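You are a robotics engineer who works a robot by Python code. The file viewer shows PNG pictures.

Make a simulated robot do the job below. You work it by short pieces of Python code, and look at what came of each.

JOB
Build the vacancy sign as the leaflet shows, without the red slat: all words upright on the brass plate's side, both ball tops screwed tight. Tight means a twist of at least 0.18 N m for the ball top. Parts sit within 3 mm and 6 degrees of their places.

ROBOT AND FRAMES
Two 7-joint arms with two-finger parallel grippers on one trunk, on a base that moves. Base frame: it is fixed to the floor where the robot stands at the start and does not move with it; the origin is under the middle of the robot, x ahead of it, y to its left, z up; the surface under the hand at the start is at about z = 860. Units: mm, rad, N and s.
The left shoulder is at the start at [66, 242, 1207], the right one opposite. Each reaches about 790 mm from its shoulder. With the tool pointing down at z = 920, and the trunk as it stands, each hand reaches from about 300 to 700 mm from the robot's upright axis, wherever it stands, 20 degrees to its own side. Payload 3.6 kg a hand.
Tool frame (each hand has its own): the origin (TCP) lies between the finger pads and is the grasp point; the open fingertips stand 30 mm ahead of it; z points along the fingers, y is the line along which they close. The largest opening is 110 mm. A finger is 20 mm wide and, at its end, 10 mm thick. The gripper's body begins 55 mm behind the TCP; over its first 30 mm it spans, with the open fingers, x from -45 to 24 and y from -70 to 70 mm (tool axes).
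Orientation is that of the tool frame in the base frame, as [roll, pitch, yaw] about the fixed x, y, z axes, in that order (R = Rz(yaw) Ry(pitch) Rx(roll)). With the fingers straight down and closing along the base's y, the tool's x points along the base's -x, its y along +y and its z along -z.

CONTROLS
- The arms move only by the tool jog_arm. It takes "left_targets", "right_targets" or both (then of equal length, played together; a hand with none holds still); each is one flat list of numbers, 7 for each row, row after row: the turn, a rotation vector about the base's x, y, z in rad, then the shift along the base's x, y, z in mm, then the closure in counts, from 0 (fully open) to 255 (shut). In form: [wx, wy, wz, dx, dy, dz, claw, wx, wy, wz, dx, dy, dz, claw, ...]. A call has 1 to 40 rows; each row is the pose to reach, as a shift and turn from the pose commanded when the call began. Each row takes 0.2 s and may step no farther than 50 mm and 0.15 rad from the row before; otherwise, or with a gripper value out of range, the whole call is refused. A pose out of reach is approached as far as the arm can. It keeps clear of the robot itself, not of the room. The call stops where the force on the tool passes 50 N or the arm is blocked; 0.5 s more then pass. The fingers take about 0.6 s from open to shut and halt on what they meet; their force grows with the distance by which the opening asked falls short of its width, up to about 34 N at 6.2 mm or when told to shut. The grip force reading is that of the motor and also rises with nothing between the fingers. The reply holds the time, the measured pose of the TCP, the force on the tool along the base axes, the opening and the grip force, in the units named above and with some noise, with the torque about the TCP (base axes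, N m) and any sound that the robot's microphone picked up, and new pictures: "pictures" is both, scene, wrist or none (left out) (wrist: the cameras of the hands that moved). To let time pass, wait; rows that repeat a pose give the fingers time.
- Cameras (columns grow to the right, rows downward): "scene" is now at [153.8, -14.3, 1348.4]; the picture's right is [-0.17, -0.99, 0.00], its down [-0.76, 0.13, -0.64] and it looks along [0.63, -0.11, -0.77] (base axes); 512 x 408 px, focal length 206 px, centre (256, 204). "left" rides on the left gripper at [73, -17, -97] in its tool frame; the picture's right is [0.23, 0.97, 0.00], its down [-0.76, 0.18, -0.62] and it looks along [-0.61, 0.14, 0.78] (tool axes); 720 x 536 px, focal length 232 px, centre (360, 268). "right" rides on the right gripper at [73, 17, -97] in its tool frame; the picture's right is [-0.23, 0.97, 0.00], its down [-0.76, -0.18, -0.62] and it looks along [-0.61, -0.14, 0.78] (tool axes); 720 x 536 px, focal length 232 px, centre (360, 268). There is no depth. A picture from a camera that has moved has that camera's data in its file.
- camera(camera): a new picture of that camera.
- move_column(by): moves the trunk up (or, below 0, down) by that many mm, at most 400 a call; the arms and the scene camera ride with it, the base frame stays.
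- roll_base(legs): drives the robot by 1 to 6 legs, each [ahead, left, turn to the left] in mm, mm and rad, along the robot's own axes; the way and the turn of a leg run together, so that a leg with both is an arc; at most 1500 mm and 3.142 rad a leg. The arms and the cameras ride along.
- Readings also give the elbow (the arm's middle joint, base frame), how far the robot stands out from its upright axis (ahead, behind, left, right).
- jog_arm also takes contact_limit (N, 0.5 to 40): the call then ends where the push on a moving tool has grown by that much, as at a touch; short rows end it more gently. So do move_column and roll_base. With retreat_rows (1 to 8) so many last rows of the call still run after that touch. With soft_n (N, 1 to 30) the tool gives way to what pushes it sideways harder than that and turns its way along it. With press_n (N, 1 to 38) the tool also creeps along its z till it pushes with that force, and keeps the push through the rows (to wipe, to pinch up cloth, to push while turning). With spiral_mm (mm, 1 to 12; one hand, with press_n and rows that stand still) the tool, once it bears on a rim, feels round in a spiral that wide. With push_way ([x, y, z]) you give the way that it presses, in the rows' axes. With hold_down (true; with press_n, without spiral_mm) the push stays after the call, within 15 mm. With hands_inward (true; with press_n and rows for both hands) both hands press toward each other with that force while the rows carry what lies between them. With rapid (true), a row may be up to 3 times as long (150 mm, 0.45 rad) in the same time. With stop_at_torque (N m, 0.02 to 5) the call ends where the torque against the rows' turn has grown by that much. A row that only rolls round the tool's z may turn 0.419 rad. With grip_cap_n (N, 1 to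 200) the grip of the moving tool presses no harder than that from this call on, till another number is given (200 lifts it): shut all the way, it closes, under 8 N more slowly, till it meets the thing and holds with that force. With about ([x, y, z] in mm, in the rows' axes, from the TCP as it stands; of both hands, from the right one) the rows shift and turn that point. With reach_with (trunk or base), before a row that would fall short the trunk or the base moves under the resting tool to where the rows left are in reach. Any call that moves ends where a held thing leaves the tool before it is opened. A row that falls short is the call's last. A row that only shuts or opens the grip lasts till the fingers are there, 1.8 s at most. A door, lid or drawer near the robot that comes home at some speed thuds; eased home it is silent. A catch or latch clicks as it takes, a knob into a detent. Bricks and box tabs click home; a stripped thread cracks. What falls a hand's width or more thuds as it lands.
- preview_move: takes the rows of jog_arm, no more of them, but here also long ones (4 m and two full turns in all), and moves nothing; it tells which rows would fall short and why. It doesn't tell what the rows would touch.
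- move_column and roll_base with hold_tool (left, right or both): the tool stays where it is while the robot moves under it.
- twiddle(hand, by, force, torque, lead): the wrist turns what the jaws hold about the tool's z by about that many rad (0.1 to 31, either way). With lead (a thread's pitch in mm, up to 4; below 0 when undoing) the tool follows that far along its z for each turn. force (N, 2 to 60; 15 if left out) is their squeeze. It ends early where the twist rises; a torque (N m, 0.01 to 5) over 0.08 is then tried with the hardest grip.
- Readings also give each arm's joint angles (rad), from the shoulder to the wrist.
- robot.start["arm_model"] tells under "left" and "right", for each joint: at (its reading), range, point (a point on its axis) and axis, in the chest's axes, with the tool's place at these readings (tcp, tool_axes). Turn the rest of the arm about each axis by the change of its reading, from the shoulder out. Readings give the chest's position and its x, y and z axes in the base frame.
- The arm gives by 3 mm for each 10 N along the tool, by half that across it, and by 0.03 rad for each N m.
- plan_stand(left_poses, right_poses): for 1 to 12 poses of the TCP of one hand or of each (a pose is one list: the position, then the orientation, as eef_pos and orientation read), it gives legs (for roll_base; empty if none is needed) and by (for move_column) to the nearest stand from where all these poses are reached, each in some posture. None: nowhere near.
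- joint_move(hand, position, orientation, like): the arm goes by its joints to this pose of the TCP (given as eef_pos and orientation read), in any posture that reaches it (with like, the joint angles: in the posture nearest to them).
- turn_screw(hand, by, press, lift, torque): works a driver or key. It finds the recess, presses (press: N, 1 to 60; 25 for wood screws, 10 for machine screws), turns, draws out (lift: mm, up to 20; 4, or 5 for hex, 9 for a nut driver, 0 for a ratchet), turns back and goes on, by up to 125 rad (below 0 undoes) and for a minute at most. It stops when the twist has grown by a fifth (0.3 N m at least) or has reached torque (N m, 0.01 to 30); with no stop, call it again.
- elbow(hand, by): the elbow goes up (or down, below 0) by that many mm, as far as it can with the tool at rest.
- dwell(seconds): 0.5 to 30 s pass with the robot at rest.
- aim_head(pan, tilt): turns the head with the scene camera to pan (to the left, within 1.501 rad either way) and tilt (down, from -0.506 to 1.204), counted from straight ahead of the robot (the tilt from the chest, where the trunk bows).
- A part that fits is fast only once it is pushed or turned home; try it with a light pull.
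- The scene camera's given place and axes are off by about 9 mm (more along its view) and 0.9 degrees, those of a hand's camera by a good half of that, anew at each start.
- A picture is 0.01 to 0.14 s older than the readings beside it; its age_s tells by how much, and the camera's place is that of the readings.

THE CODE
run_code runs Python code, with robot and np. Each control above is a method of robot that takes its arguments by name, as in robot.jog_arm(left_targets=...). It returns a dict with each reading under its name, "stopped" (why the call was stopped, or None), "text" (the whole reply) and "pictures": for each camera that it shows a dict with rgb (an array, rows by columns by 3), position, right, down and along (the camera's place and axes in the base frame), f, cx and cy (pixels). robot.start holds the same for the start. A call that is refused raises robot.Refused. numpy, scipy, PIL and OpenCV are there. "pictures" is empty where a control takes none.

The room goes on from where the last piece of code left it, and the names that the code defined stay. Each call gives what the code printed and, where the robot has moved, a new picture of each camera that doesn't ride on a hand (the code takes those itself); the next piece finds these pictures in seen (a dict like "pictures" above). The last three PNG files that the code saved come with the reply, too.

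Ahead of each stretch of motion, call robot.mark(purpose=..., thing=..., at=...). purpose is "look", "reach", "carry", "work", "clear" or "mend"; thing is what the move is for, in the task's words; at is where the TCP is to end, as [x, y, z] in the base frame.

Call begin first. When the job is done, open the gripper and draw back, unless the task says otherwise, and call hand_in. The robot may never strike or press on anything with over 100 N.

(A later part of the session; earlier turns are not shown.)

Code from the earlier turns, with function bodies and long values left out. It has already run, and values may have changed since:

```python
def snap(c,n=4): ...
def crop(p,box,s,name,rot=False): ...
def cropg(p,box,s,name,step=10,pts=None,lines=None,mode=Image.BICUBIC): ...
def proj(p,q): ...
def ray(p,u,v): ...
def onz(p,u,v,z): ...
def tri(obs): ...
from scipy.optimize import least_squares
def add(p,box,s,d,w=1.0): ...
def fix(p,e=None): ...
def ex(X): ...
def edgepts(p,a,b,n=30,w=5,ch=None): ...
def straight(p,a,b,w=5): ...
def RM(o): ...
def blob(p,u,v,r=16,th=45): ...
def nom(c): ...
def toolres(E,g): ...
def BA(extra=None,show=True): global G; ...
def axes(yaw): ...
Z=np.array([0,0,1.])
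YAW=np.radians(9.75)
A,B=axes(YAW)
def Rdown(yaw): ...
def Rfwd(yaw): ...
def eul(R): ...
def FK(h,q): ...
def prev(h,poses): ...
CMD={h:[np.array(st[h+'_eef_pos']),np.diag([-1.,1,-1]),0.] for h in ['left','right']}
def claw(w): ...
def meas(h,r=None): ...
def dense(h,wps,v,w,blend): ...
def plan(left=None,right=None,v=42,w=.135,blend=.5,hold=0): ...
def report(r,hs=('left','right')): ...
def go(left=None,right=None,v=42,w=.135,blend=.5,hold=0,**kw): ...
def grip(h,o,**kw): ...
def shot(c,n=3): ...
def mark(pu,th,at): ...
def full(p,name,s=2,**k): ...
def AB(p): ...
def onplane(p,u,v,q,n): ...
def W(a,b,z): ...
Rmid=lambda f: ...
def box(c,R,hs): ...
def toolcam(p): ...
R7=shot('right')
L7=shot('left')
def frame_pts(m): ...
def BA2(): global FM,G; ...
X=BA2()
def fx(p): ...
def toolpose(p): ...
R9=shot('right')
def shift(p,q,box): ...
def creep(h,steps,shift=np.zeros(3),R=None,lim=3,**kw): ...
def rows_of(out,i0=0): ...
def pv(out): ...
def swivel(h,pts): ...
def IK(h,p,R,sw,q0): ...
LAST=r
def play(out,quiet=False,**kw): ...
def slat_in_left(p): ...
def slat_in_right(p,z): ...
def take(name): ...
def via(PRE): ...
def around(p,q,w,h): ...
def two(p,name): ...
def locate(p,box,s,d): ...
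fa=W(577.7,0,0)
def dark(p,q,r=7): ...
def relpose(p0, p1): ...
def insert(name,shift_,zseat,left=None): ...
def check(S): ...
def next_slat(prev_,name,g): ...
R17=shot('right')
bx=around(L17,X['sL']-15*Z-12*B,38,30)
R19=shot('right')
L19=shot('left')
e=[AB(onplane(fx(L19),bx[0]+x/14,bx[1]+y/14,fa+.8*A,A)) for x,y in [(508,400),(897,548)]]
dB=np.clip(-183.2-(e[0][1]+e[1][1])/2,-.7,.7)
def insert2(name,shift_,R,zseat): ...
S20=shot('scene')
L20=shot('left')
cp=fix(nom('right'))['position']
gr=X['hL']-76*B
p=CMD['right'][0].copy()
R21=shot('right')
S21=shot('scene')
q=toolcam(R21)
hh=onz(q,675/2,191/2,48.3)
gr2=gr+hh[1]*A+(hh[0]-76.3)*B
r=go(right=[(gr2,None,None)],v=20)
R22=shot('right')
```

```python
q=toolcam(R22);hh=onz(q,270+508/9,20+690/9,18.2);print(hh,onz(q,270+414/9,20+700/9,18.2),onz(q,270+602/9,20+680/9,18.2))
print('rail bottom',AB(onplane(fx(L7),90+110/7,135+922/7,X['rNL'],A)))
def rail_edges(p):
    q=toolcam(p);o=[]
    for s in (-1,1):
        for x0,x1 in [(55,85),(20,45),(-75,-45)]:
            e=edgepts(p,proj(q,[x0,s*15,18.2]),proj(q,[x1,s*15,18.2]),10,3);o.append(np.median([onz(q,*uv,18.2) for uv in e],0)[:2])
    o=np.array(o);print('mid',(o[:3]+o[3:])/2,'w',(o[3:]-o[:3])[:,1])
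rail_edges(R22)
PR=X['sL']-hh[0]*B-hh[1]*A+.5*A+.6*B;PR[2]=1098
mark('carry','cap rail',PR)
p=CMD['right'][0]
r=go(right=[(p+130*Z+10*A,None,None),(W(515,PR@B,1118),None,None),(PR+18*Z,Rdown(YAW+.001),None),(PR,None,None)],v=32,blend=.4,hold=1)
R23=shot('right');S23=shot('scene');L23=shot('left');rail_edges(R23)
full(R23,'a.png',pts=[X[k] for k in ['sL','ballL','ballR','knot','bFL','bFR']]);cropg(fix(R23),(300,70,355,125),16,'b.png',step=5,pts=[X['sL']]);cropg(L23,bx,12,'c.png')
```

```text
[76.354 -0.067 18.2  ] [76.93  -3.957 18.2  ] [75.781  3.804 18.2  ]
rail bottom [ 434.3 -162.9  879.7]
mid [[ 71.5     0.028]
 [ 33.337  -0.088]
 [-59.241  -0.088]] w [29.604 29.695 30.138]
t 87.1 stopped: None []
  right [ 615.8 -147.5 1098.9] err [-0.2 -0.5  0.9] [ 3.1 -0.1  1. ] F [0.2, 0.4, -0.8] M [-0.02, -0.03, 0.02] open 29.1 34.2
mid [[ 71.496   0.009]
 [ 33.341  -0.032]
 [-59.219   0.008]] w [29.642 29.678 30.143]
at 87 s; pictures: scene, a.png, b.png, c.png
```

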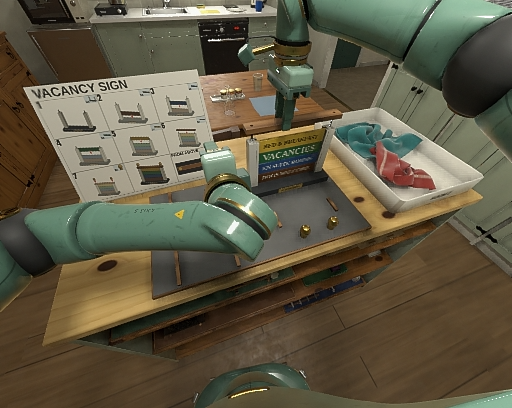

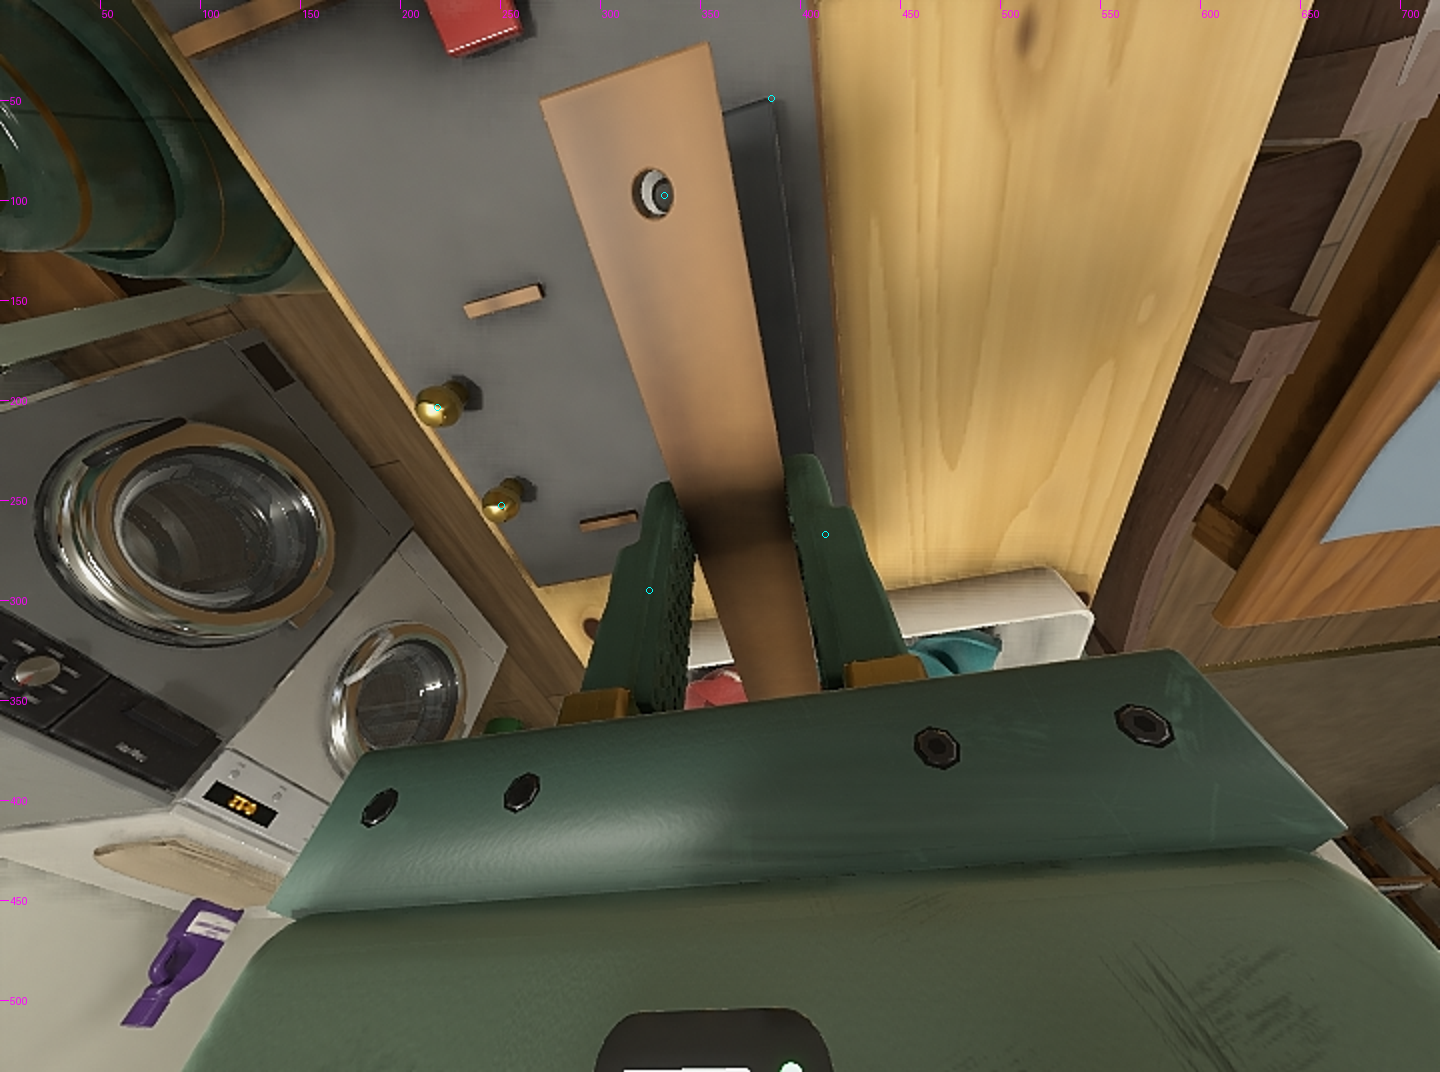

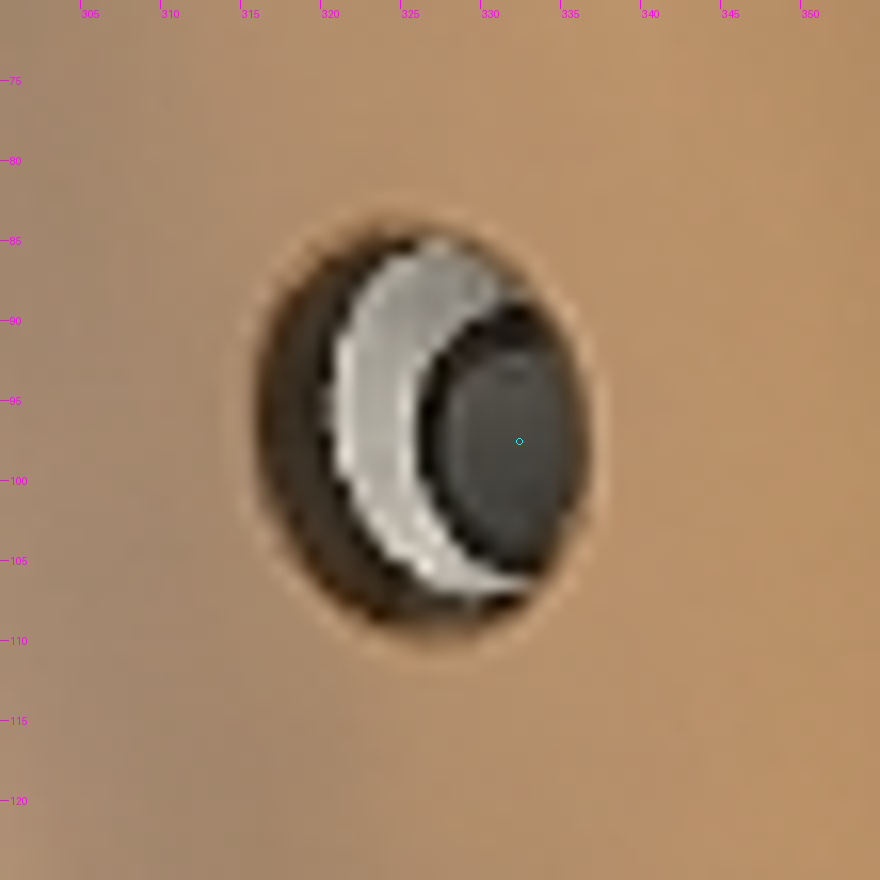

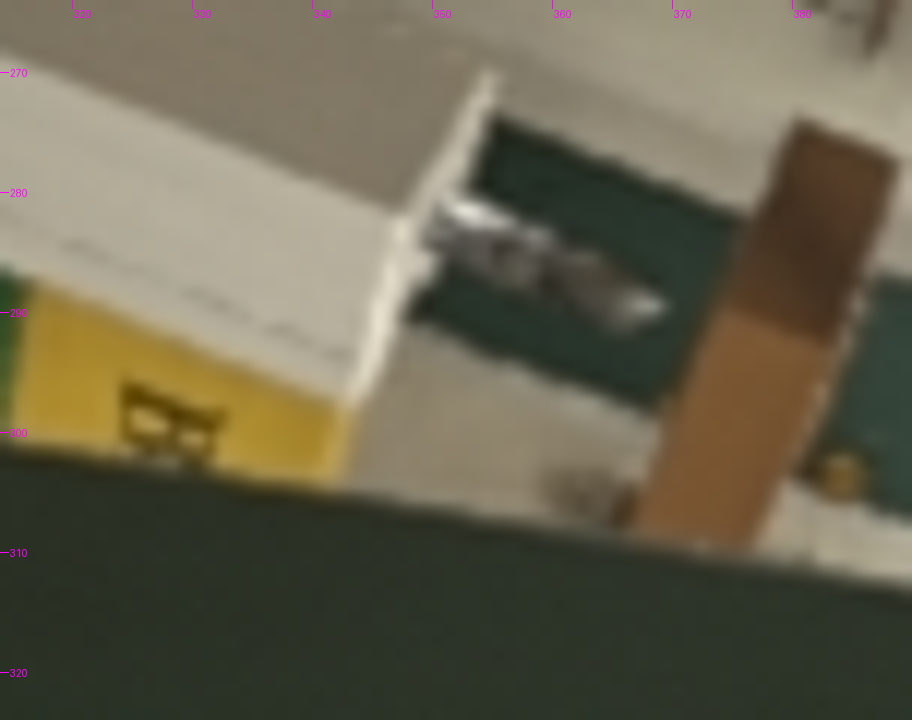

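```python
q=toolcam(R23);s_=onz(q,300+517/16,70+445/16,36);print('stud in tool',s_,'hole',hh)
def line_world(p,a,b0,b1,z,w=3):
    f=fx(p);e=edgepts(p,proj(f,W(a,b0,z)),proj(f,W(a,b1,z)),30,w);P=np.array([onz(f,*uv,z) for uv in e]);aa=P@A;bb=P@B
    k=np.polyfit(bb,aa,1);m=np.abs(aa-np.polyval(k,bb))<.6;k=np.polyfit(bb[m],aa[m],1);return np.polyval(k,-280).round(2),round(-k[0]*1000,2),m.sum()
am=onz(fx(R7),425.7,237.6,872)@A;print(am)
for p_ in (R7,R17,R19,R23): print(line_world(p_,am,-185,-370,872),line_world(p_,622,-185,-330,895))
t,R=meas('right');print(AB(t),AB(t+R@[76.35,0,30]),AB(t+R@[76.35-217.8,0,30]),AB(X['sL']),AB(X['sR']))
cropg(fix(S23),(230,90,350,200),10,'a.png',lines=box(t+R@[76.35-109,0,24],R,[125,15,6]))
```

```text
stud in tool [75.383  0.063 36.   ] hole [76.354 -0.067 18.2  ]
648.6315347458018
(np.float64(647.33), np.float64(-18.64), np.int64(10)) (np.float64(622.99), np.float64(-0.49), np.int64(26))
(np.float64(647.47), np.float64(-15.42), np.int64(5)) (np.float64(623.05), np.float64(-1.82), np.int64(29))
(np.float64(648.25), np.float64(-7.89), np.int64(22)) (np.float64(623.09), np.float64(-0.25), np.int64(12))
(np.float64(648.29), np.float64(1.08), np.int64(28)) (np.float64(622.38), np.float64(-8.68), np.int64(19))
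[ 581.9 -249.7 1098.9] [ 581.8 -173.2 1069.1] [ 582.2 -391.  1068.5] [ 581.6 -173.5 1063. ] [ 581.7 -391.1 1063. ]
at 87 s; pictures: a.png
```

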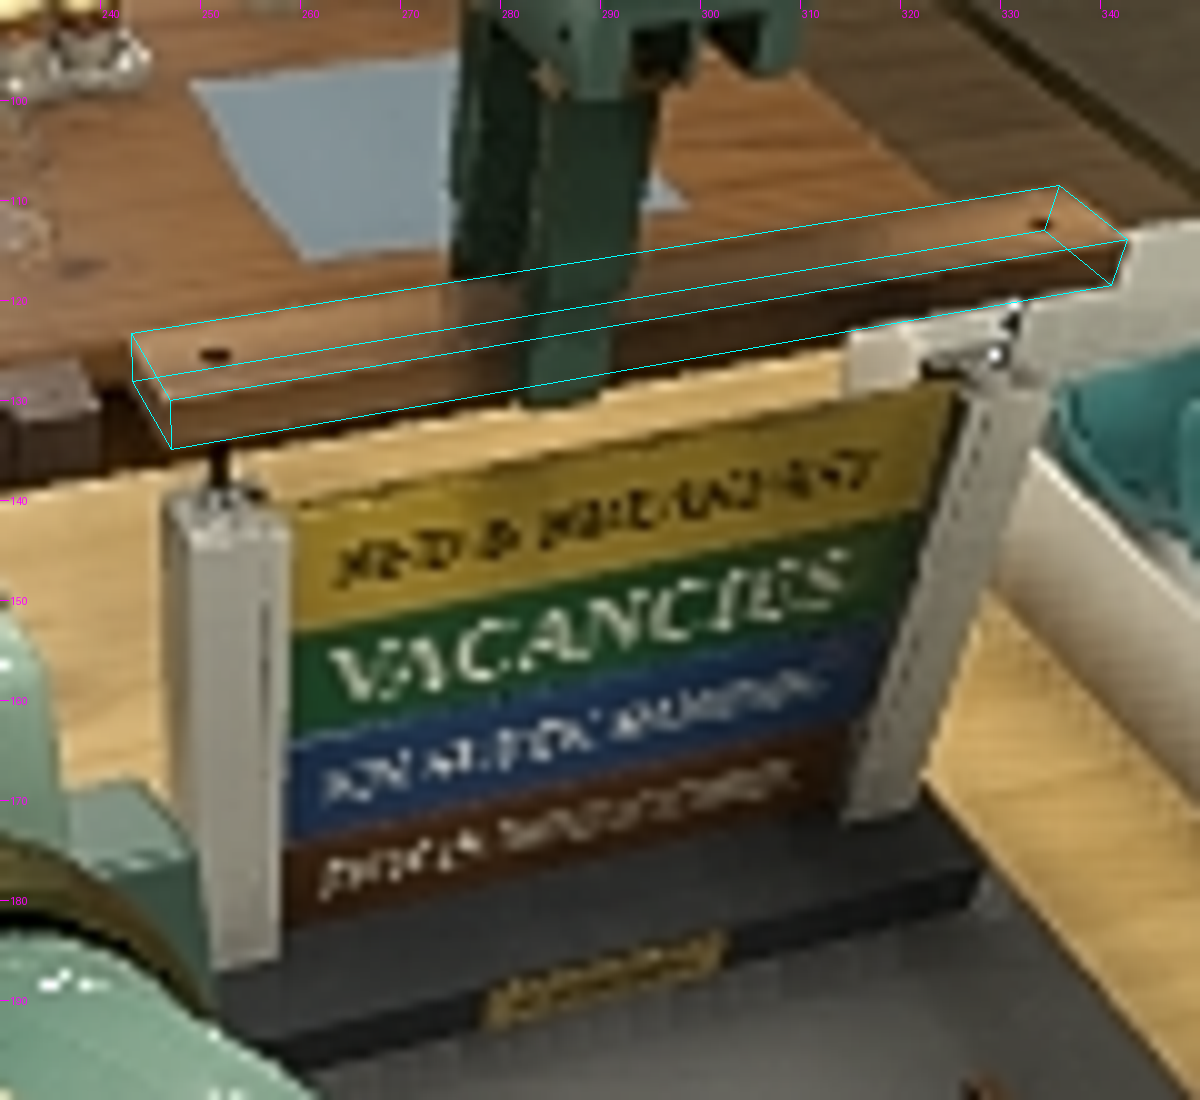

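```python
mark('carry','cap rail',[PR[0],PR[1],1070])
r=creep('right',[2,2,1.5,1.5,1.5,1.5,3,4,4,3,2]+[1.5]*5,shift=-.85*B+.05*A,lim=3.5)
R24=shot('right');S24=shot('scene');L24=shot('left');check(S24)
cropg(S24,(230,90,350,200),8,'a.png');cropg(fix(R24),(300,70,355,125),12,'b.png',step=5,pts=[X['sL']]);cropg(L24,bx,12,'c.png')
```

```text
t 90.6 stopped: stopped in row 15 (right hand): the force on the tool changed by as much as was asked; the commanded pose now lies on the row's line, as far along as the tool got []
  right [ 614.9 -147.4 1070.1] err [-1.3  0.5  0. ] [ 3.1 -0.1  1. ] F [-0.1, 0.4, -1.4] M [-0.03, 0.02, 0.02] open 29.1 33.8
(array([-1.59, -2.28]), 0.728) (array([1.83, 0.88]), 0.204) (array([-0.29, -0.07]), 0.983) (array([-0.14,  0.05]), 0.991)
at 91 s; pictures: scene, a.png, b.png, c.png
```

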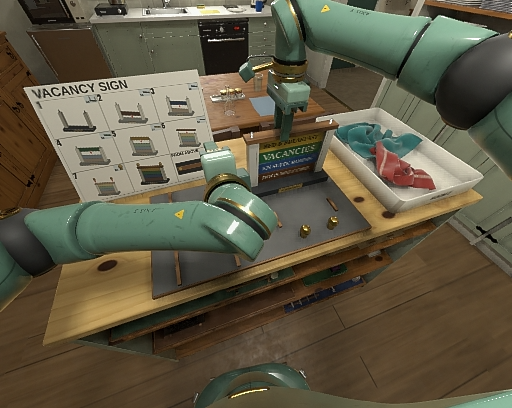

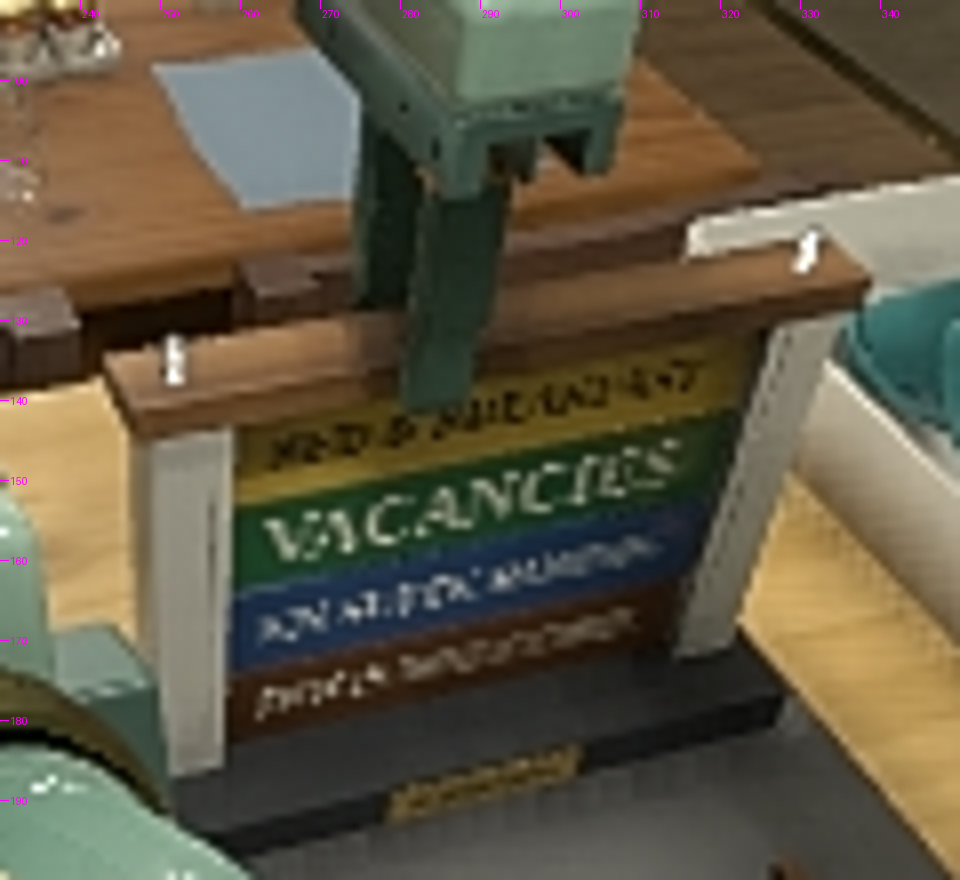

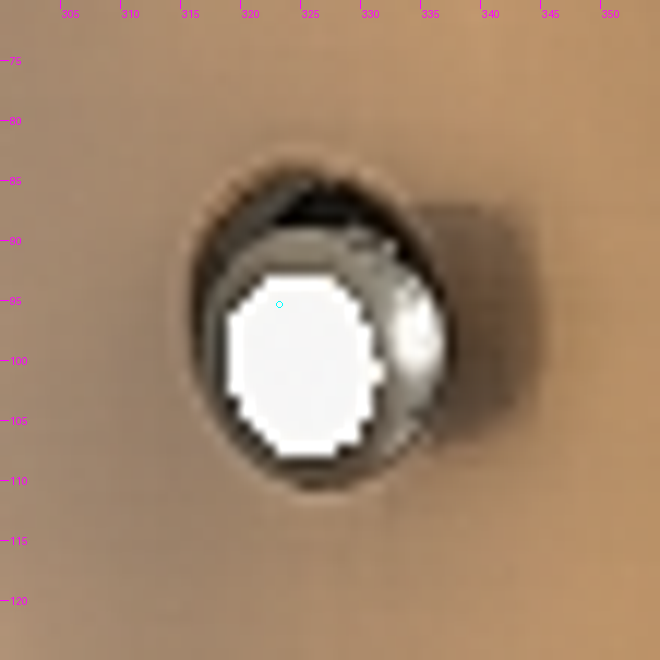

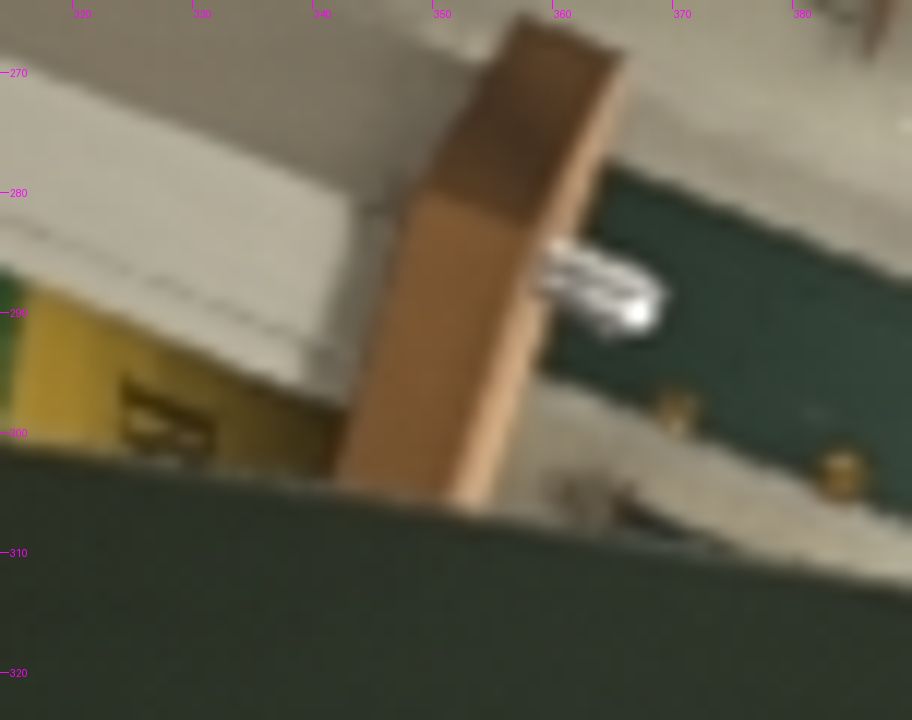

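```python
q=toolcam(R24);s24=onz(q,300+300/12,70+365/12,7.2);print('stud in tool',s24,'cmd',AB(CMD['right'][0]),'-> stud in cmd frame',AB(CMD['right'][0]+CMD['right'][1]@s24))
STUD_L=CMD['right'][0]+CMD['right'][1]@s24
mark('clear','cap rail',CMD['right'][0]+35*Z);grip('right',42)
gb=X['ballL'].copy();gb[2]=918
p=CMD['right'][0].copy();p[2]=1108
mark('reach','ball top',gb)
r=go(right=[(p,None,None),(W(470,gb@B,1090),Rdown(YAW),42),(gb+80*Z+1.5*A,None,None),(gb+30*Z+1.5*A,None,None)],blend=.4,hold=1)
R25=shot('right');S25=shot('scene');check(S25)
cropg(fix(R25),(300,150,440,290),8,'a.png',pts=[X['ballL']]);cropg(fix(R9),(60,155,160,215),12,'b.png',pts=[X['ballL']]);cropg(fix(L7),(45,345,130,415),12,'c.png',pts=[X['ballL']])
```

```text
stud in tool [75.504  0.515  7.2  ] cmd [ 582.2 -250.1 1070.1] -> stud in cmd frame [ 582.7 -174.6 1062.9]
t 91.1 stopped: None []
  right [ 614.5 -147.3 1070.3] err [-1.7  0.6  0.2] [0.9 0.8 1. ] F [-0.6, -1.2, -0.3] M [-0.02, 0.01, 0.02] open 41.9 0.1
t 93.5 stopped: None []
  right [ 422.3 -178.3  948.2] err [-1.7 -0.2  0.2] [ 1.1 -0.4  2. ] F [0.8, -0.1, -0.4] M [-0.01, 0.03, -0.03] open 41.9 0.1
(array([-1.37, -2.16]), 0.716) (array([ 1.77, -1.74]), 0.245) (array([-7.95, -2.45]), 0.39) (array([-0.32,  0.08]), 0.977)
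at 94 s; pictures: scene, a.png, b.png, c.png
```

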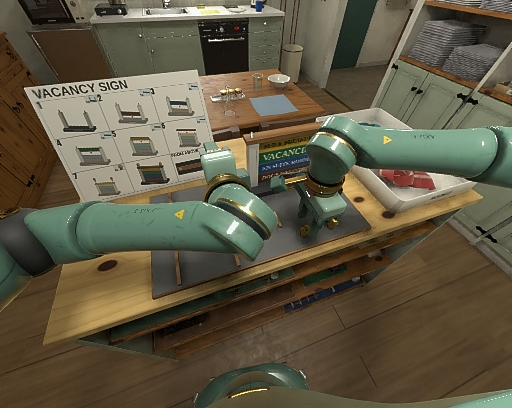

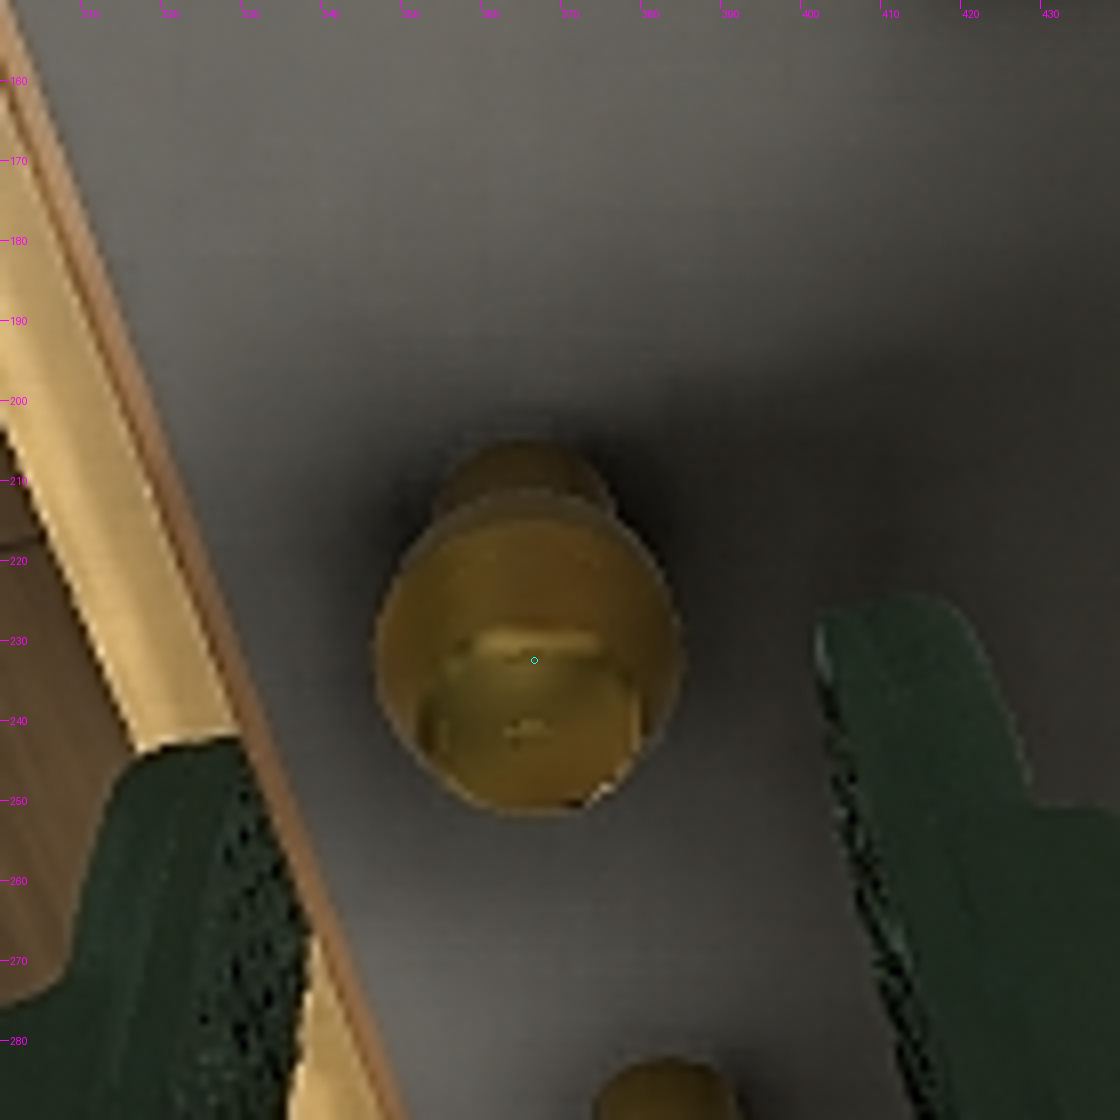

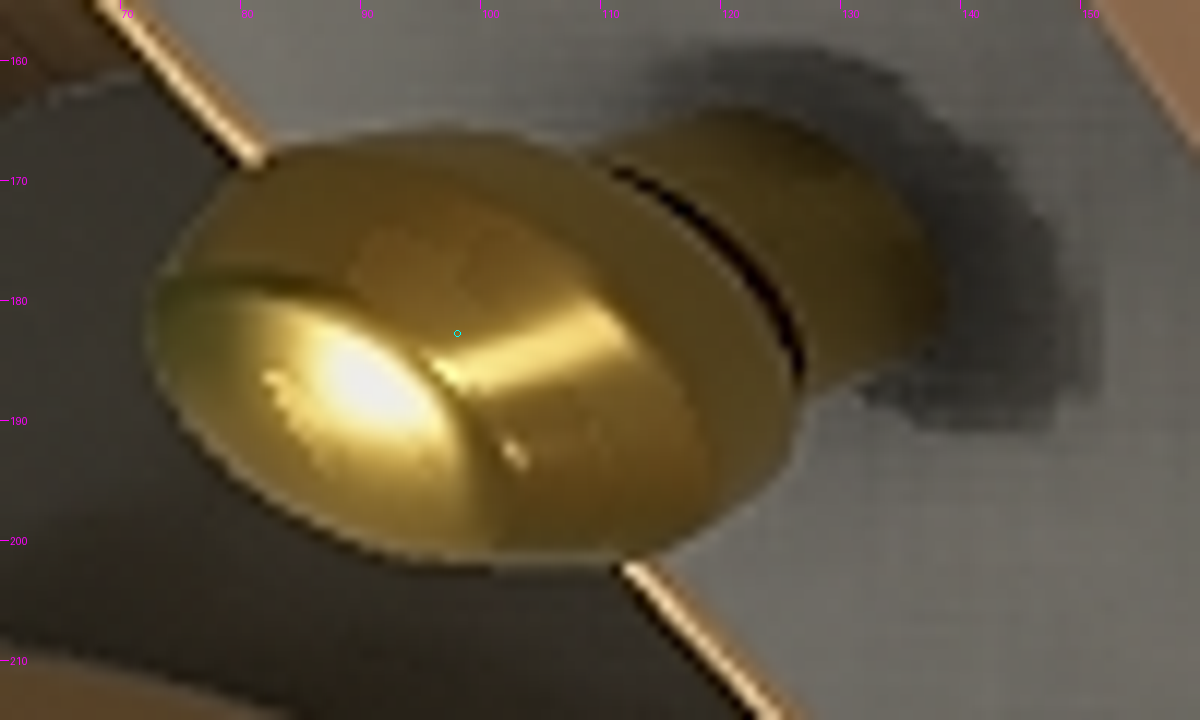

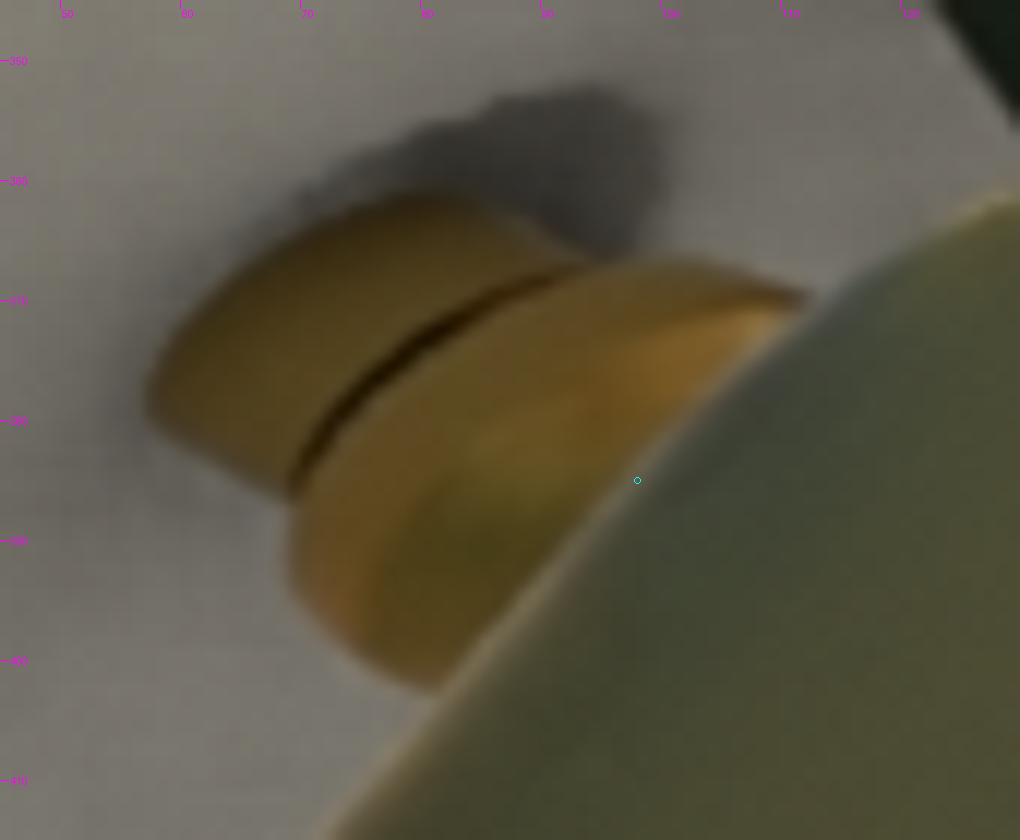

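```python
print('base foot',AB(onplane(fx(L7),90+853/7,135+497/7,X['bNL'],A)))
def circ(P):
    M=np.c_[2*P[:,0],2*P[:,1],np.ones(len(P))];s=np.linalg.lstsq(M,(P[:,:2]**2).sum(1),rcond=None)[0];return np.array([s[0],s[1],np.sqrt(s[2]+s[0]**2+s[1]**2)])
def circr(P,r):
    s=least_squares(lambda c:np.linalg.norm(P[:,:2]-c,axis=1)-r,circ(P)[:2]);return s.x
q=toolcam(R25)
col=[(435,512),(468,462),(525,438),(582,462),(615,515)];ring=[(375,650),(392,585),(450,530),(528,514),(610,535),(668,590),(685,650)]
for z in (76,77.5): P=np.array([onz(q,300+x/8,150+y/8,z) for x,y in col]);print('collar',z,circ(P),circr(P,8.2))
for z in (52,54,56): P=np.array([onz(q,300+x/8,150+y/8,z) for x,y in ring]);print('ring',z,circ(P),circr(P,13))
print('centre',onz(q,300+529/8,150+653/8,50.5))
# profile from the side view
f=fix(R9);c=X['ballL']
def prof(f,c,u,v):
    n=np.cross(c-f['position'],Z);n/=np.linalg.norm(n);n=np.cross(n,Z);P=onplane(f,u,v,c,n);return round(np.linalg.norm((P-c)[:2]),1),round(P[2],1)
print([prof(fx(L7),c,45+x/12,345+y/12) for x,y in [(148,415),(290,497),(288,585),(355,650),(435,695),(450,195),(590,262),(700,258),(810,293)]])
for z in (893,895,897): P=np.array([AB(onz(f,60+x/12,155+y/12,z)) for x,y in [(350,152),(480,195),(590,290),(680,400),(715,480),(700,530)]]);print(z,circ(P))
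print(LAST['text'])
```

```text
base foot [ 540.5 -151.1  874.4]
collar 76 [-0.646 -1.355  8.642] [-0.122 -1.227]
collar 77.5 [-1.348 -1.489  8.721] [-0.731 -1.338]
ring 52 [-1.339 -1.524 13.314] [-0.958 -1.432]
ring 54 [-2.444 -1.734 13.503] [-1.836 -1.588]
ring 56 [-3.549 -1.945 13.693] [-2.718 -1.745]
centre [-0.13  -1.209 50.5  ]
[(np.float64(9.4), np.float64(869.0)), (np.float64(9.3), np.float64(881.5)), (np.float64(12.8), np.float64(886.9)), (np.float64(13.7), np.float64(894.2)), (np.float64(13.6), np.float64(900.9)), (np.float64(7.3), np.float64(869.4)), (np.float64(7.8), np.float64(881.5)), (np.float64(10.8), np.float64(887.2)), (np.float64(12.1), np.float64(895.5))]
893 [ 377.209 -249.657   14.435]
895 [ 379.698 -249.497   14.221]
897 [ 382.024 -249.347   14.067]
time: 93.5
left_eef_pos: [488.6, 17.8, 1062.4]
left_orientation: [1.887, 0.001, 1.738]
left_wrist_force: [0.3, 0.2, 0.0]
left_moment: [0.01, 0.02, -0.01]
left_opening: 68.7
left_grasp_force: 0.1
left_joint angles: [1.276, 0.188, -1.496, 2.049, 1.033, -2.693, 1.093]
left_elbow: [355.0, 273.6, 1079.0]
right_eef_pos: [422.3, -178.3, 948.2]
right_orientation: [3.141, -0.001, 1.743]
right_wrist_force: [0.8, -0.1, -0.4]
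right_moment: [-0.01, 0.03, -0.03]
right_opening: 41.9
right_grasp_force: 0.1
right_joint angles: [1.515, 0.784, -1.58, 2.025, -2.32, 1.817, -1.063]
right_elbow: [305.8, -442.7, 1165.4]
right joints allow a turn about the tool's z of: [4.363, -2.094]
trunk travel left (down, up): [-323.0, 440.0]
robot x, y, heading: [3.9, 1.0, -0.004]
stands out: [532.0, 270.0, 332.0, 503.0]
chest position: [46.5, -1.3, 1209.6]
chest axes: [[0.9918, 0.0, -0.1281], [0.0, 1.0, 0.0002], [0.1281, -0.0002, 0.9918]]
head pan, tilt: [-0.168, 0.88]
at 94 s; pictures: none, as the robot has not moved
```

```python
g=CMD['right'][0]-.6*B-1.2*A;g[2]=916
mark('reach','ball top',g)
r=go(right=[(g,None,38)],v=20)
assert r['stopped'] is None and np.linalg.norm(r['right_wrist_force'])<3
R26=shot('right')
grip('right',0)
R27=shot('right');S27=shot('scene')
def ringl(c,r,n=24): 
    P=[np.array(c)+r*np.array([np.cos(a),np.sin(a),0]) for a in np.linspace(0,2*np.pi,n+1)];return list(zip(P[:-1],P[1:]))
cropg(toolcam(R26),(330,210,410,290),12,'a.png',lines=ringl([0,0,44.3],8.5)+ringl([0,0,19.5],13));cropg(toolcam(R27),(330,210,410,290),12,'b.png');cropg(S27,(270,170,350,250),10,'c.png')
```

```text
t 94.5 stopped: None []
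  right [ 422.5 -179.6  916.1] err [-0.4 -0.7  0.1] [ 0.1 -0.6  2. ] F [1.1, -0.6, -0.5] M [0.0, -0.02, -0.01] open 38.9 0.1
t 95.0 stopped: None []
  right [ 421.7 -179.7  916.5] err [-1.2 -0.8  0.5] [ 2.1 -0.2  2. ] F [0.5, -0.3, 0.5] M [0.0, -0.01, -0.02] open 25.2 34.3
at 95 s; pictures: scene, a.png, b.png, c.png
```

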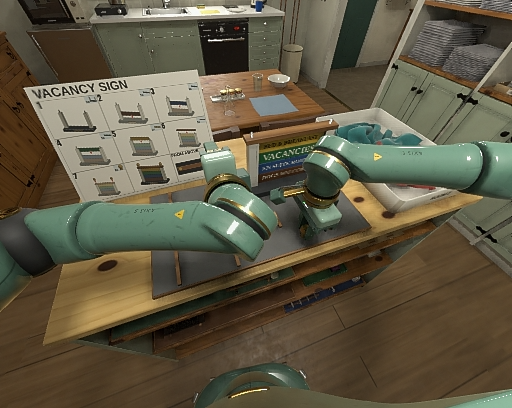

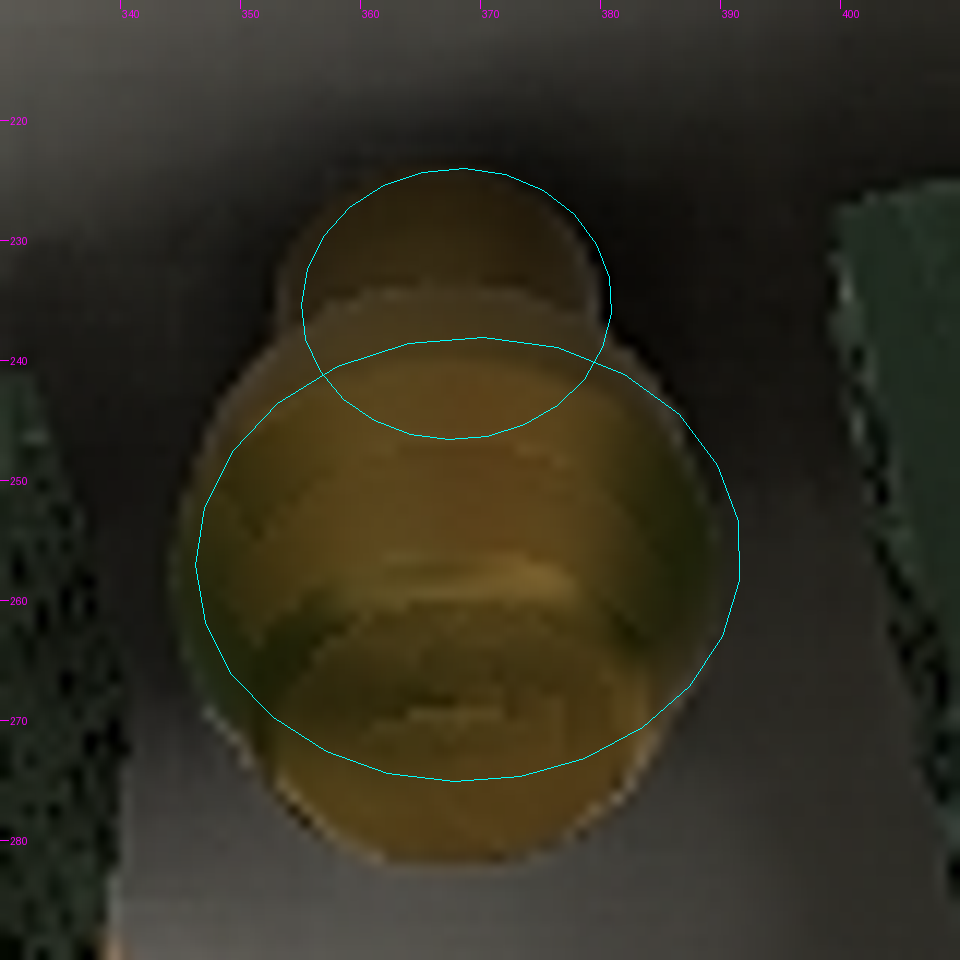

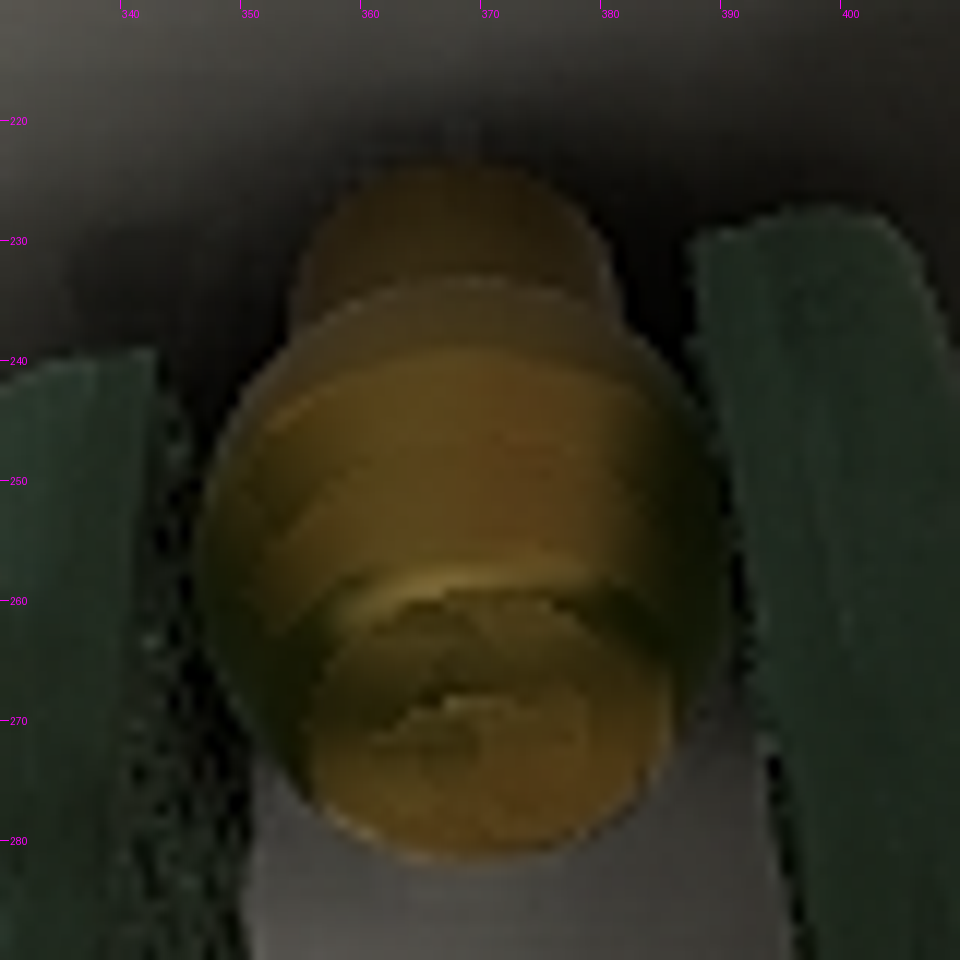

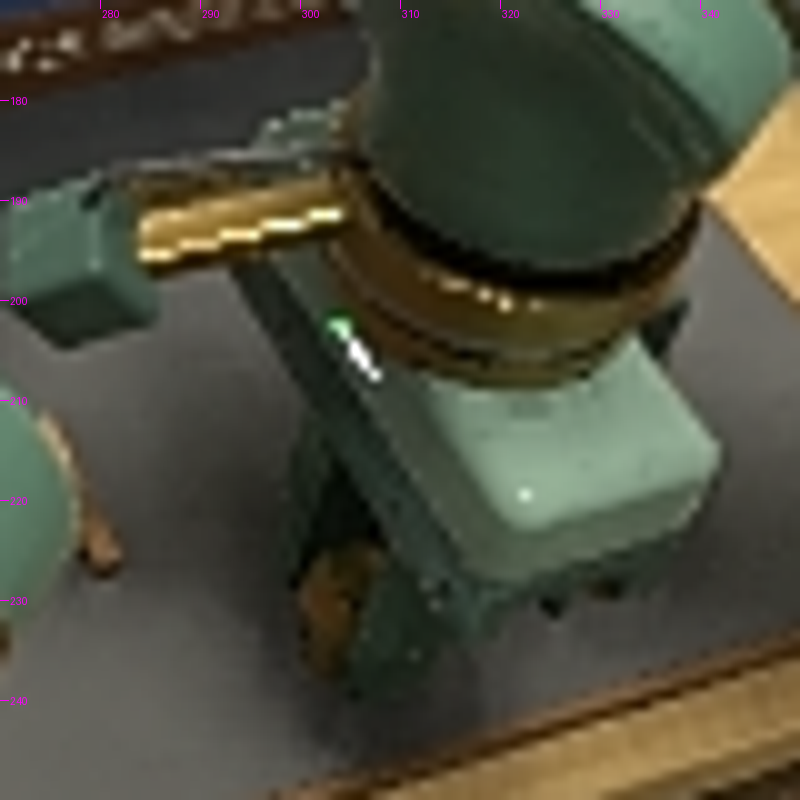

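```python
PB=STUD_L-.3*B-.3*A;PB[2]=1112
mark('carry','ball top',PB)
p=CMD['right'][0]
r=go(right=[(p+120*Z+25*A,None,None),(W(505,-225,1130),None,None),(PB+18*Z,None,None),(PB,None,None)],v=34,blend=.4,hold=1)
R28=shot('right');S28=shot('scene');L28=shot('left')
bx2=(335,262,415,312)
t,R=meas('right');print(AB(t))
cropg(L28,bx2,16,'a.png',step=5);cropg(toolcam(R28),(320,190,420,290),10,'b.png');cropg(S28,(230,100,280,150),20,'c.png',step=5)
```

```text
t 98.0 stopped: None []
  right [ 603.9  -73.9 1111.8] err [ 0.3 -0.2 -0.2] [0.9 0.8 2. ] F [-0.3, -0.8, -0.5] M [0.04, 0.01, 0.02] open 25.2 34.6
[ 582.7 -175.1 1111.8]
at 98 s; pictures: scene, a.png, b.png, c.png
```

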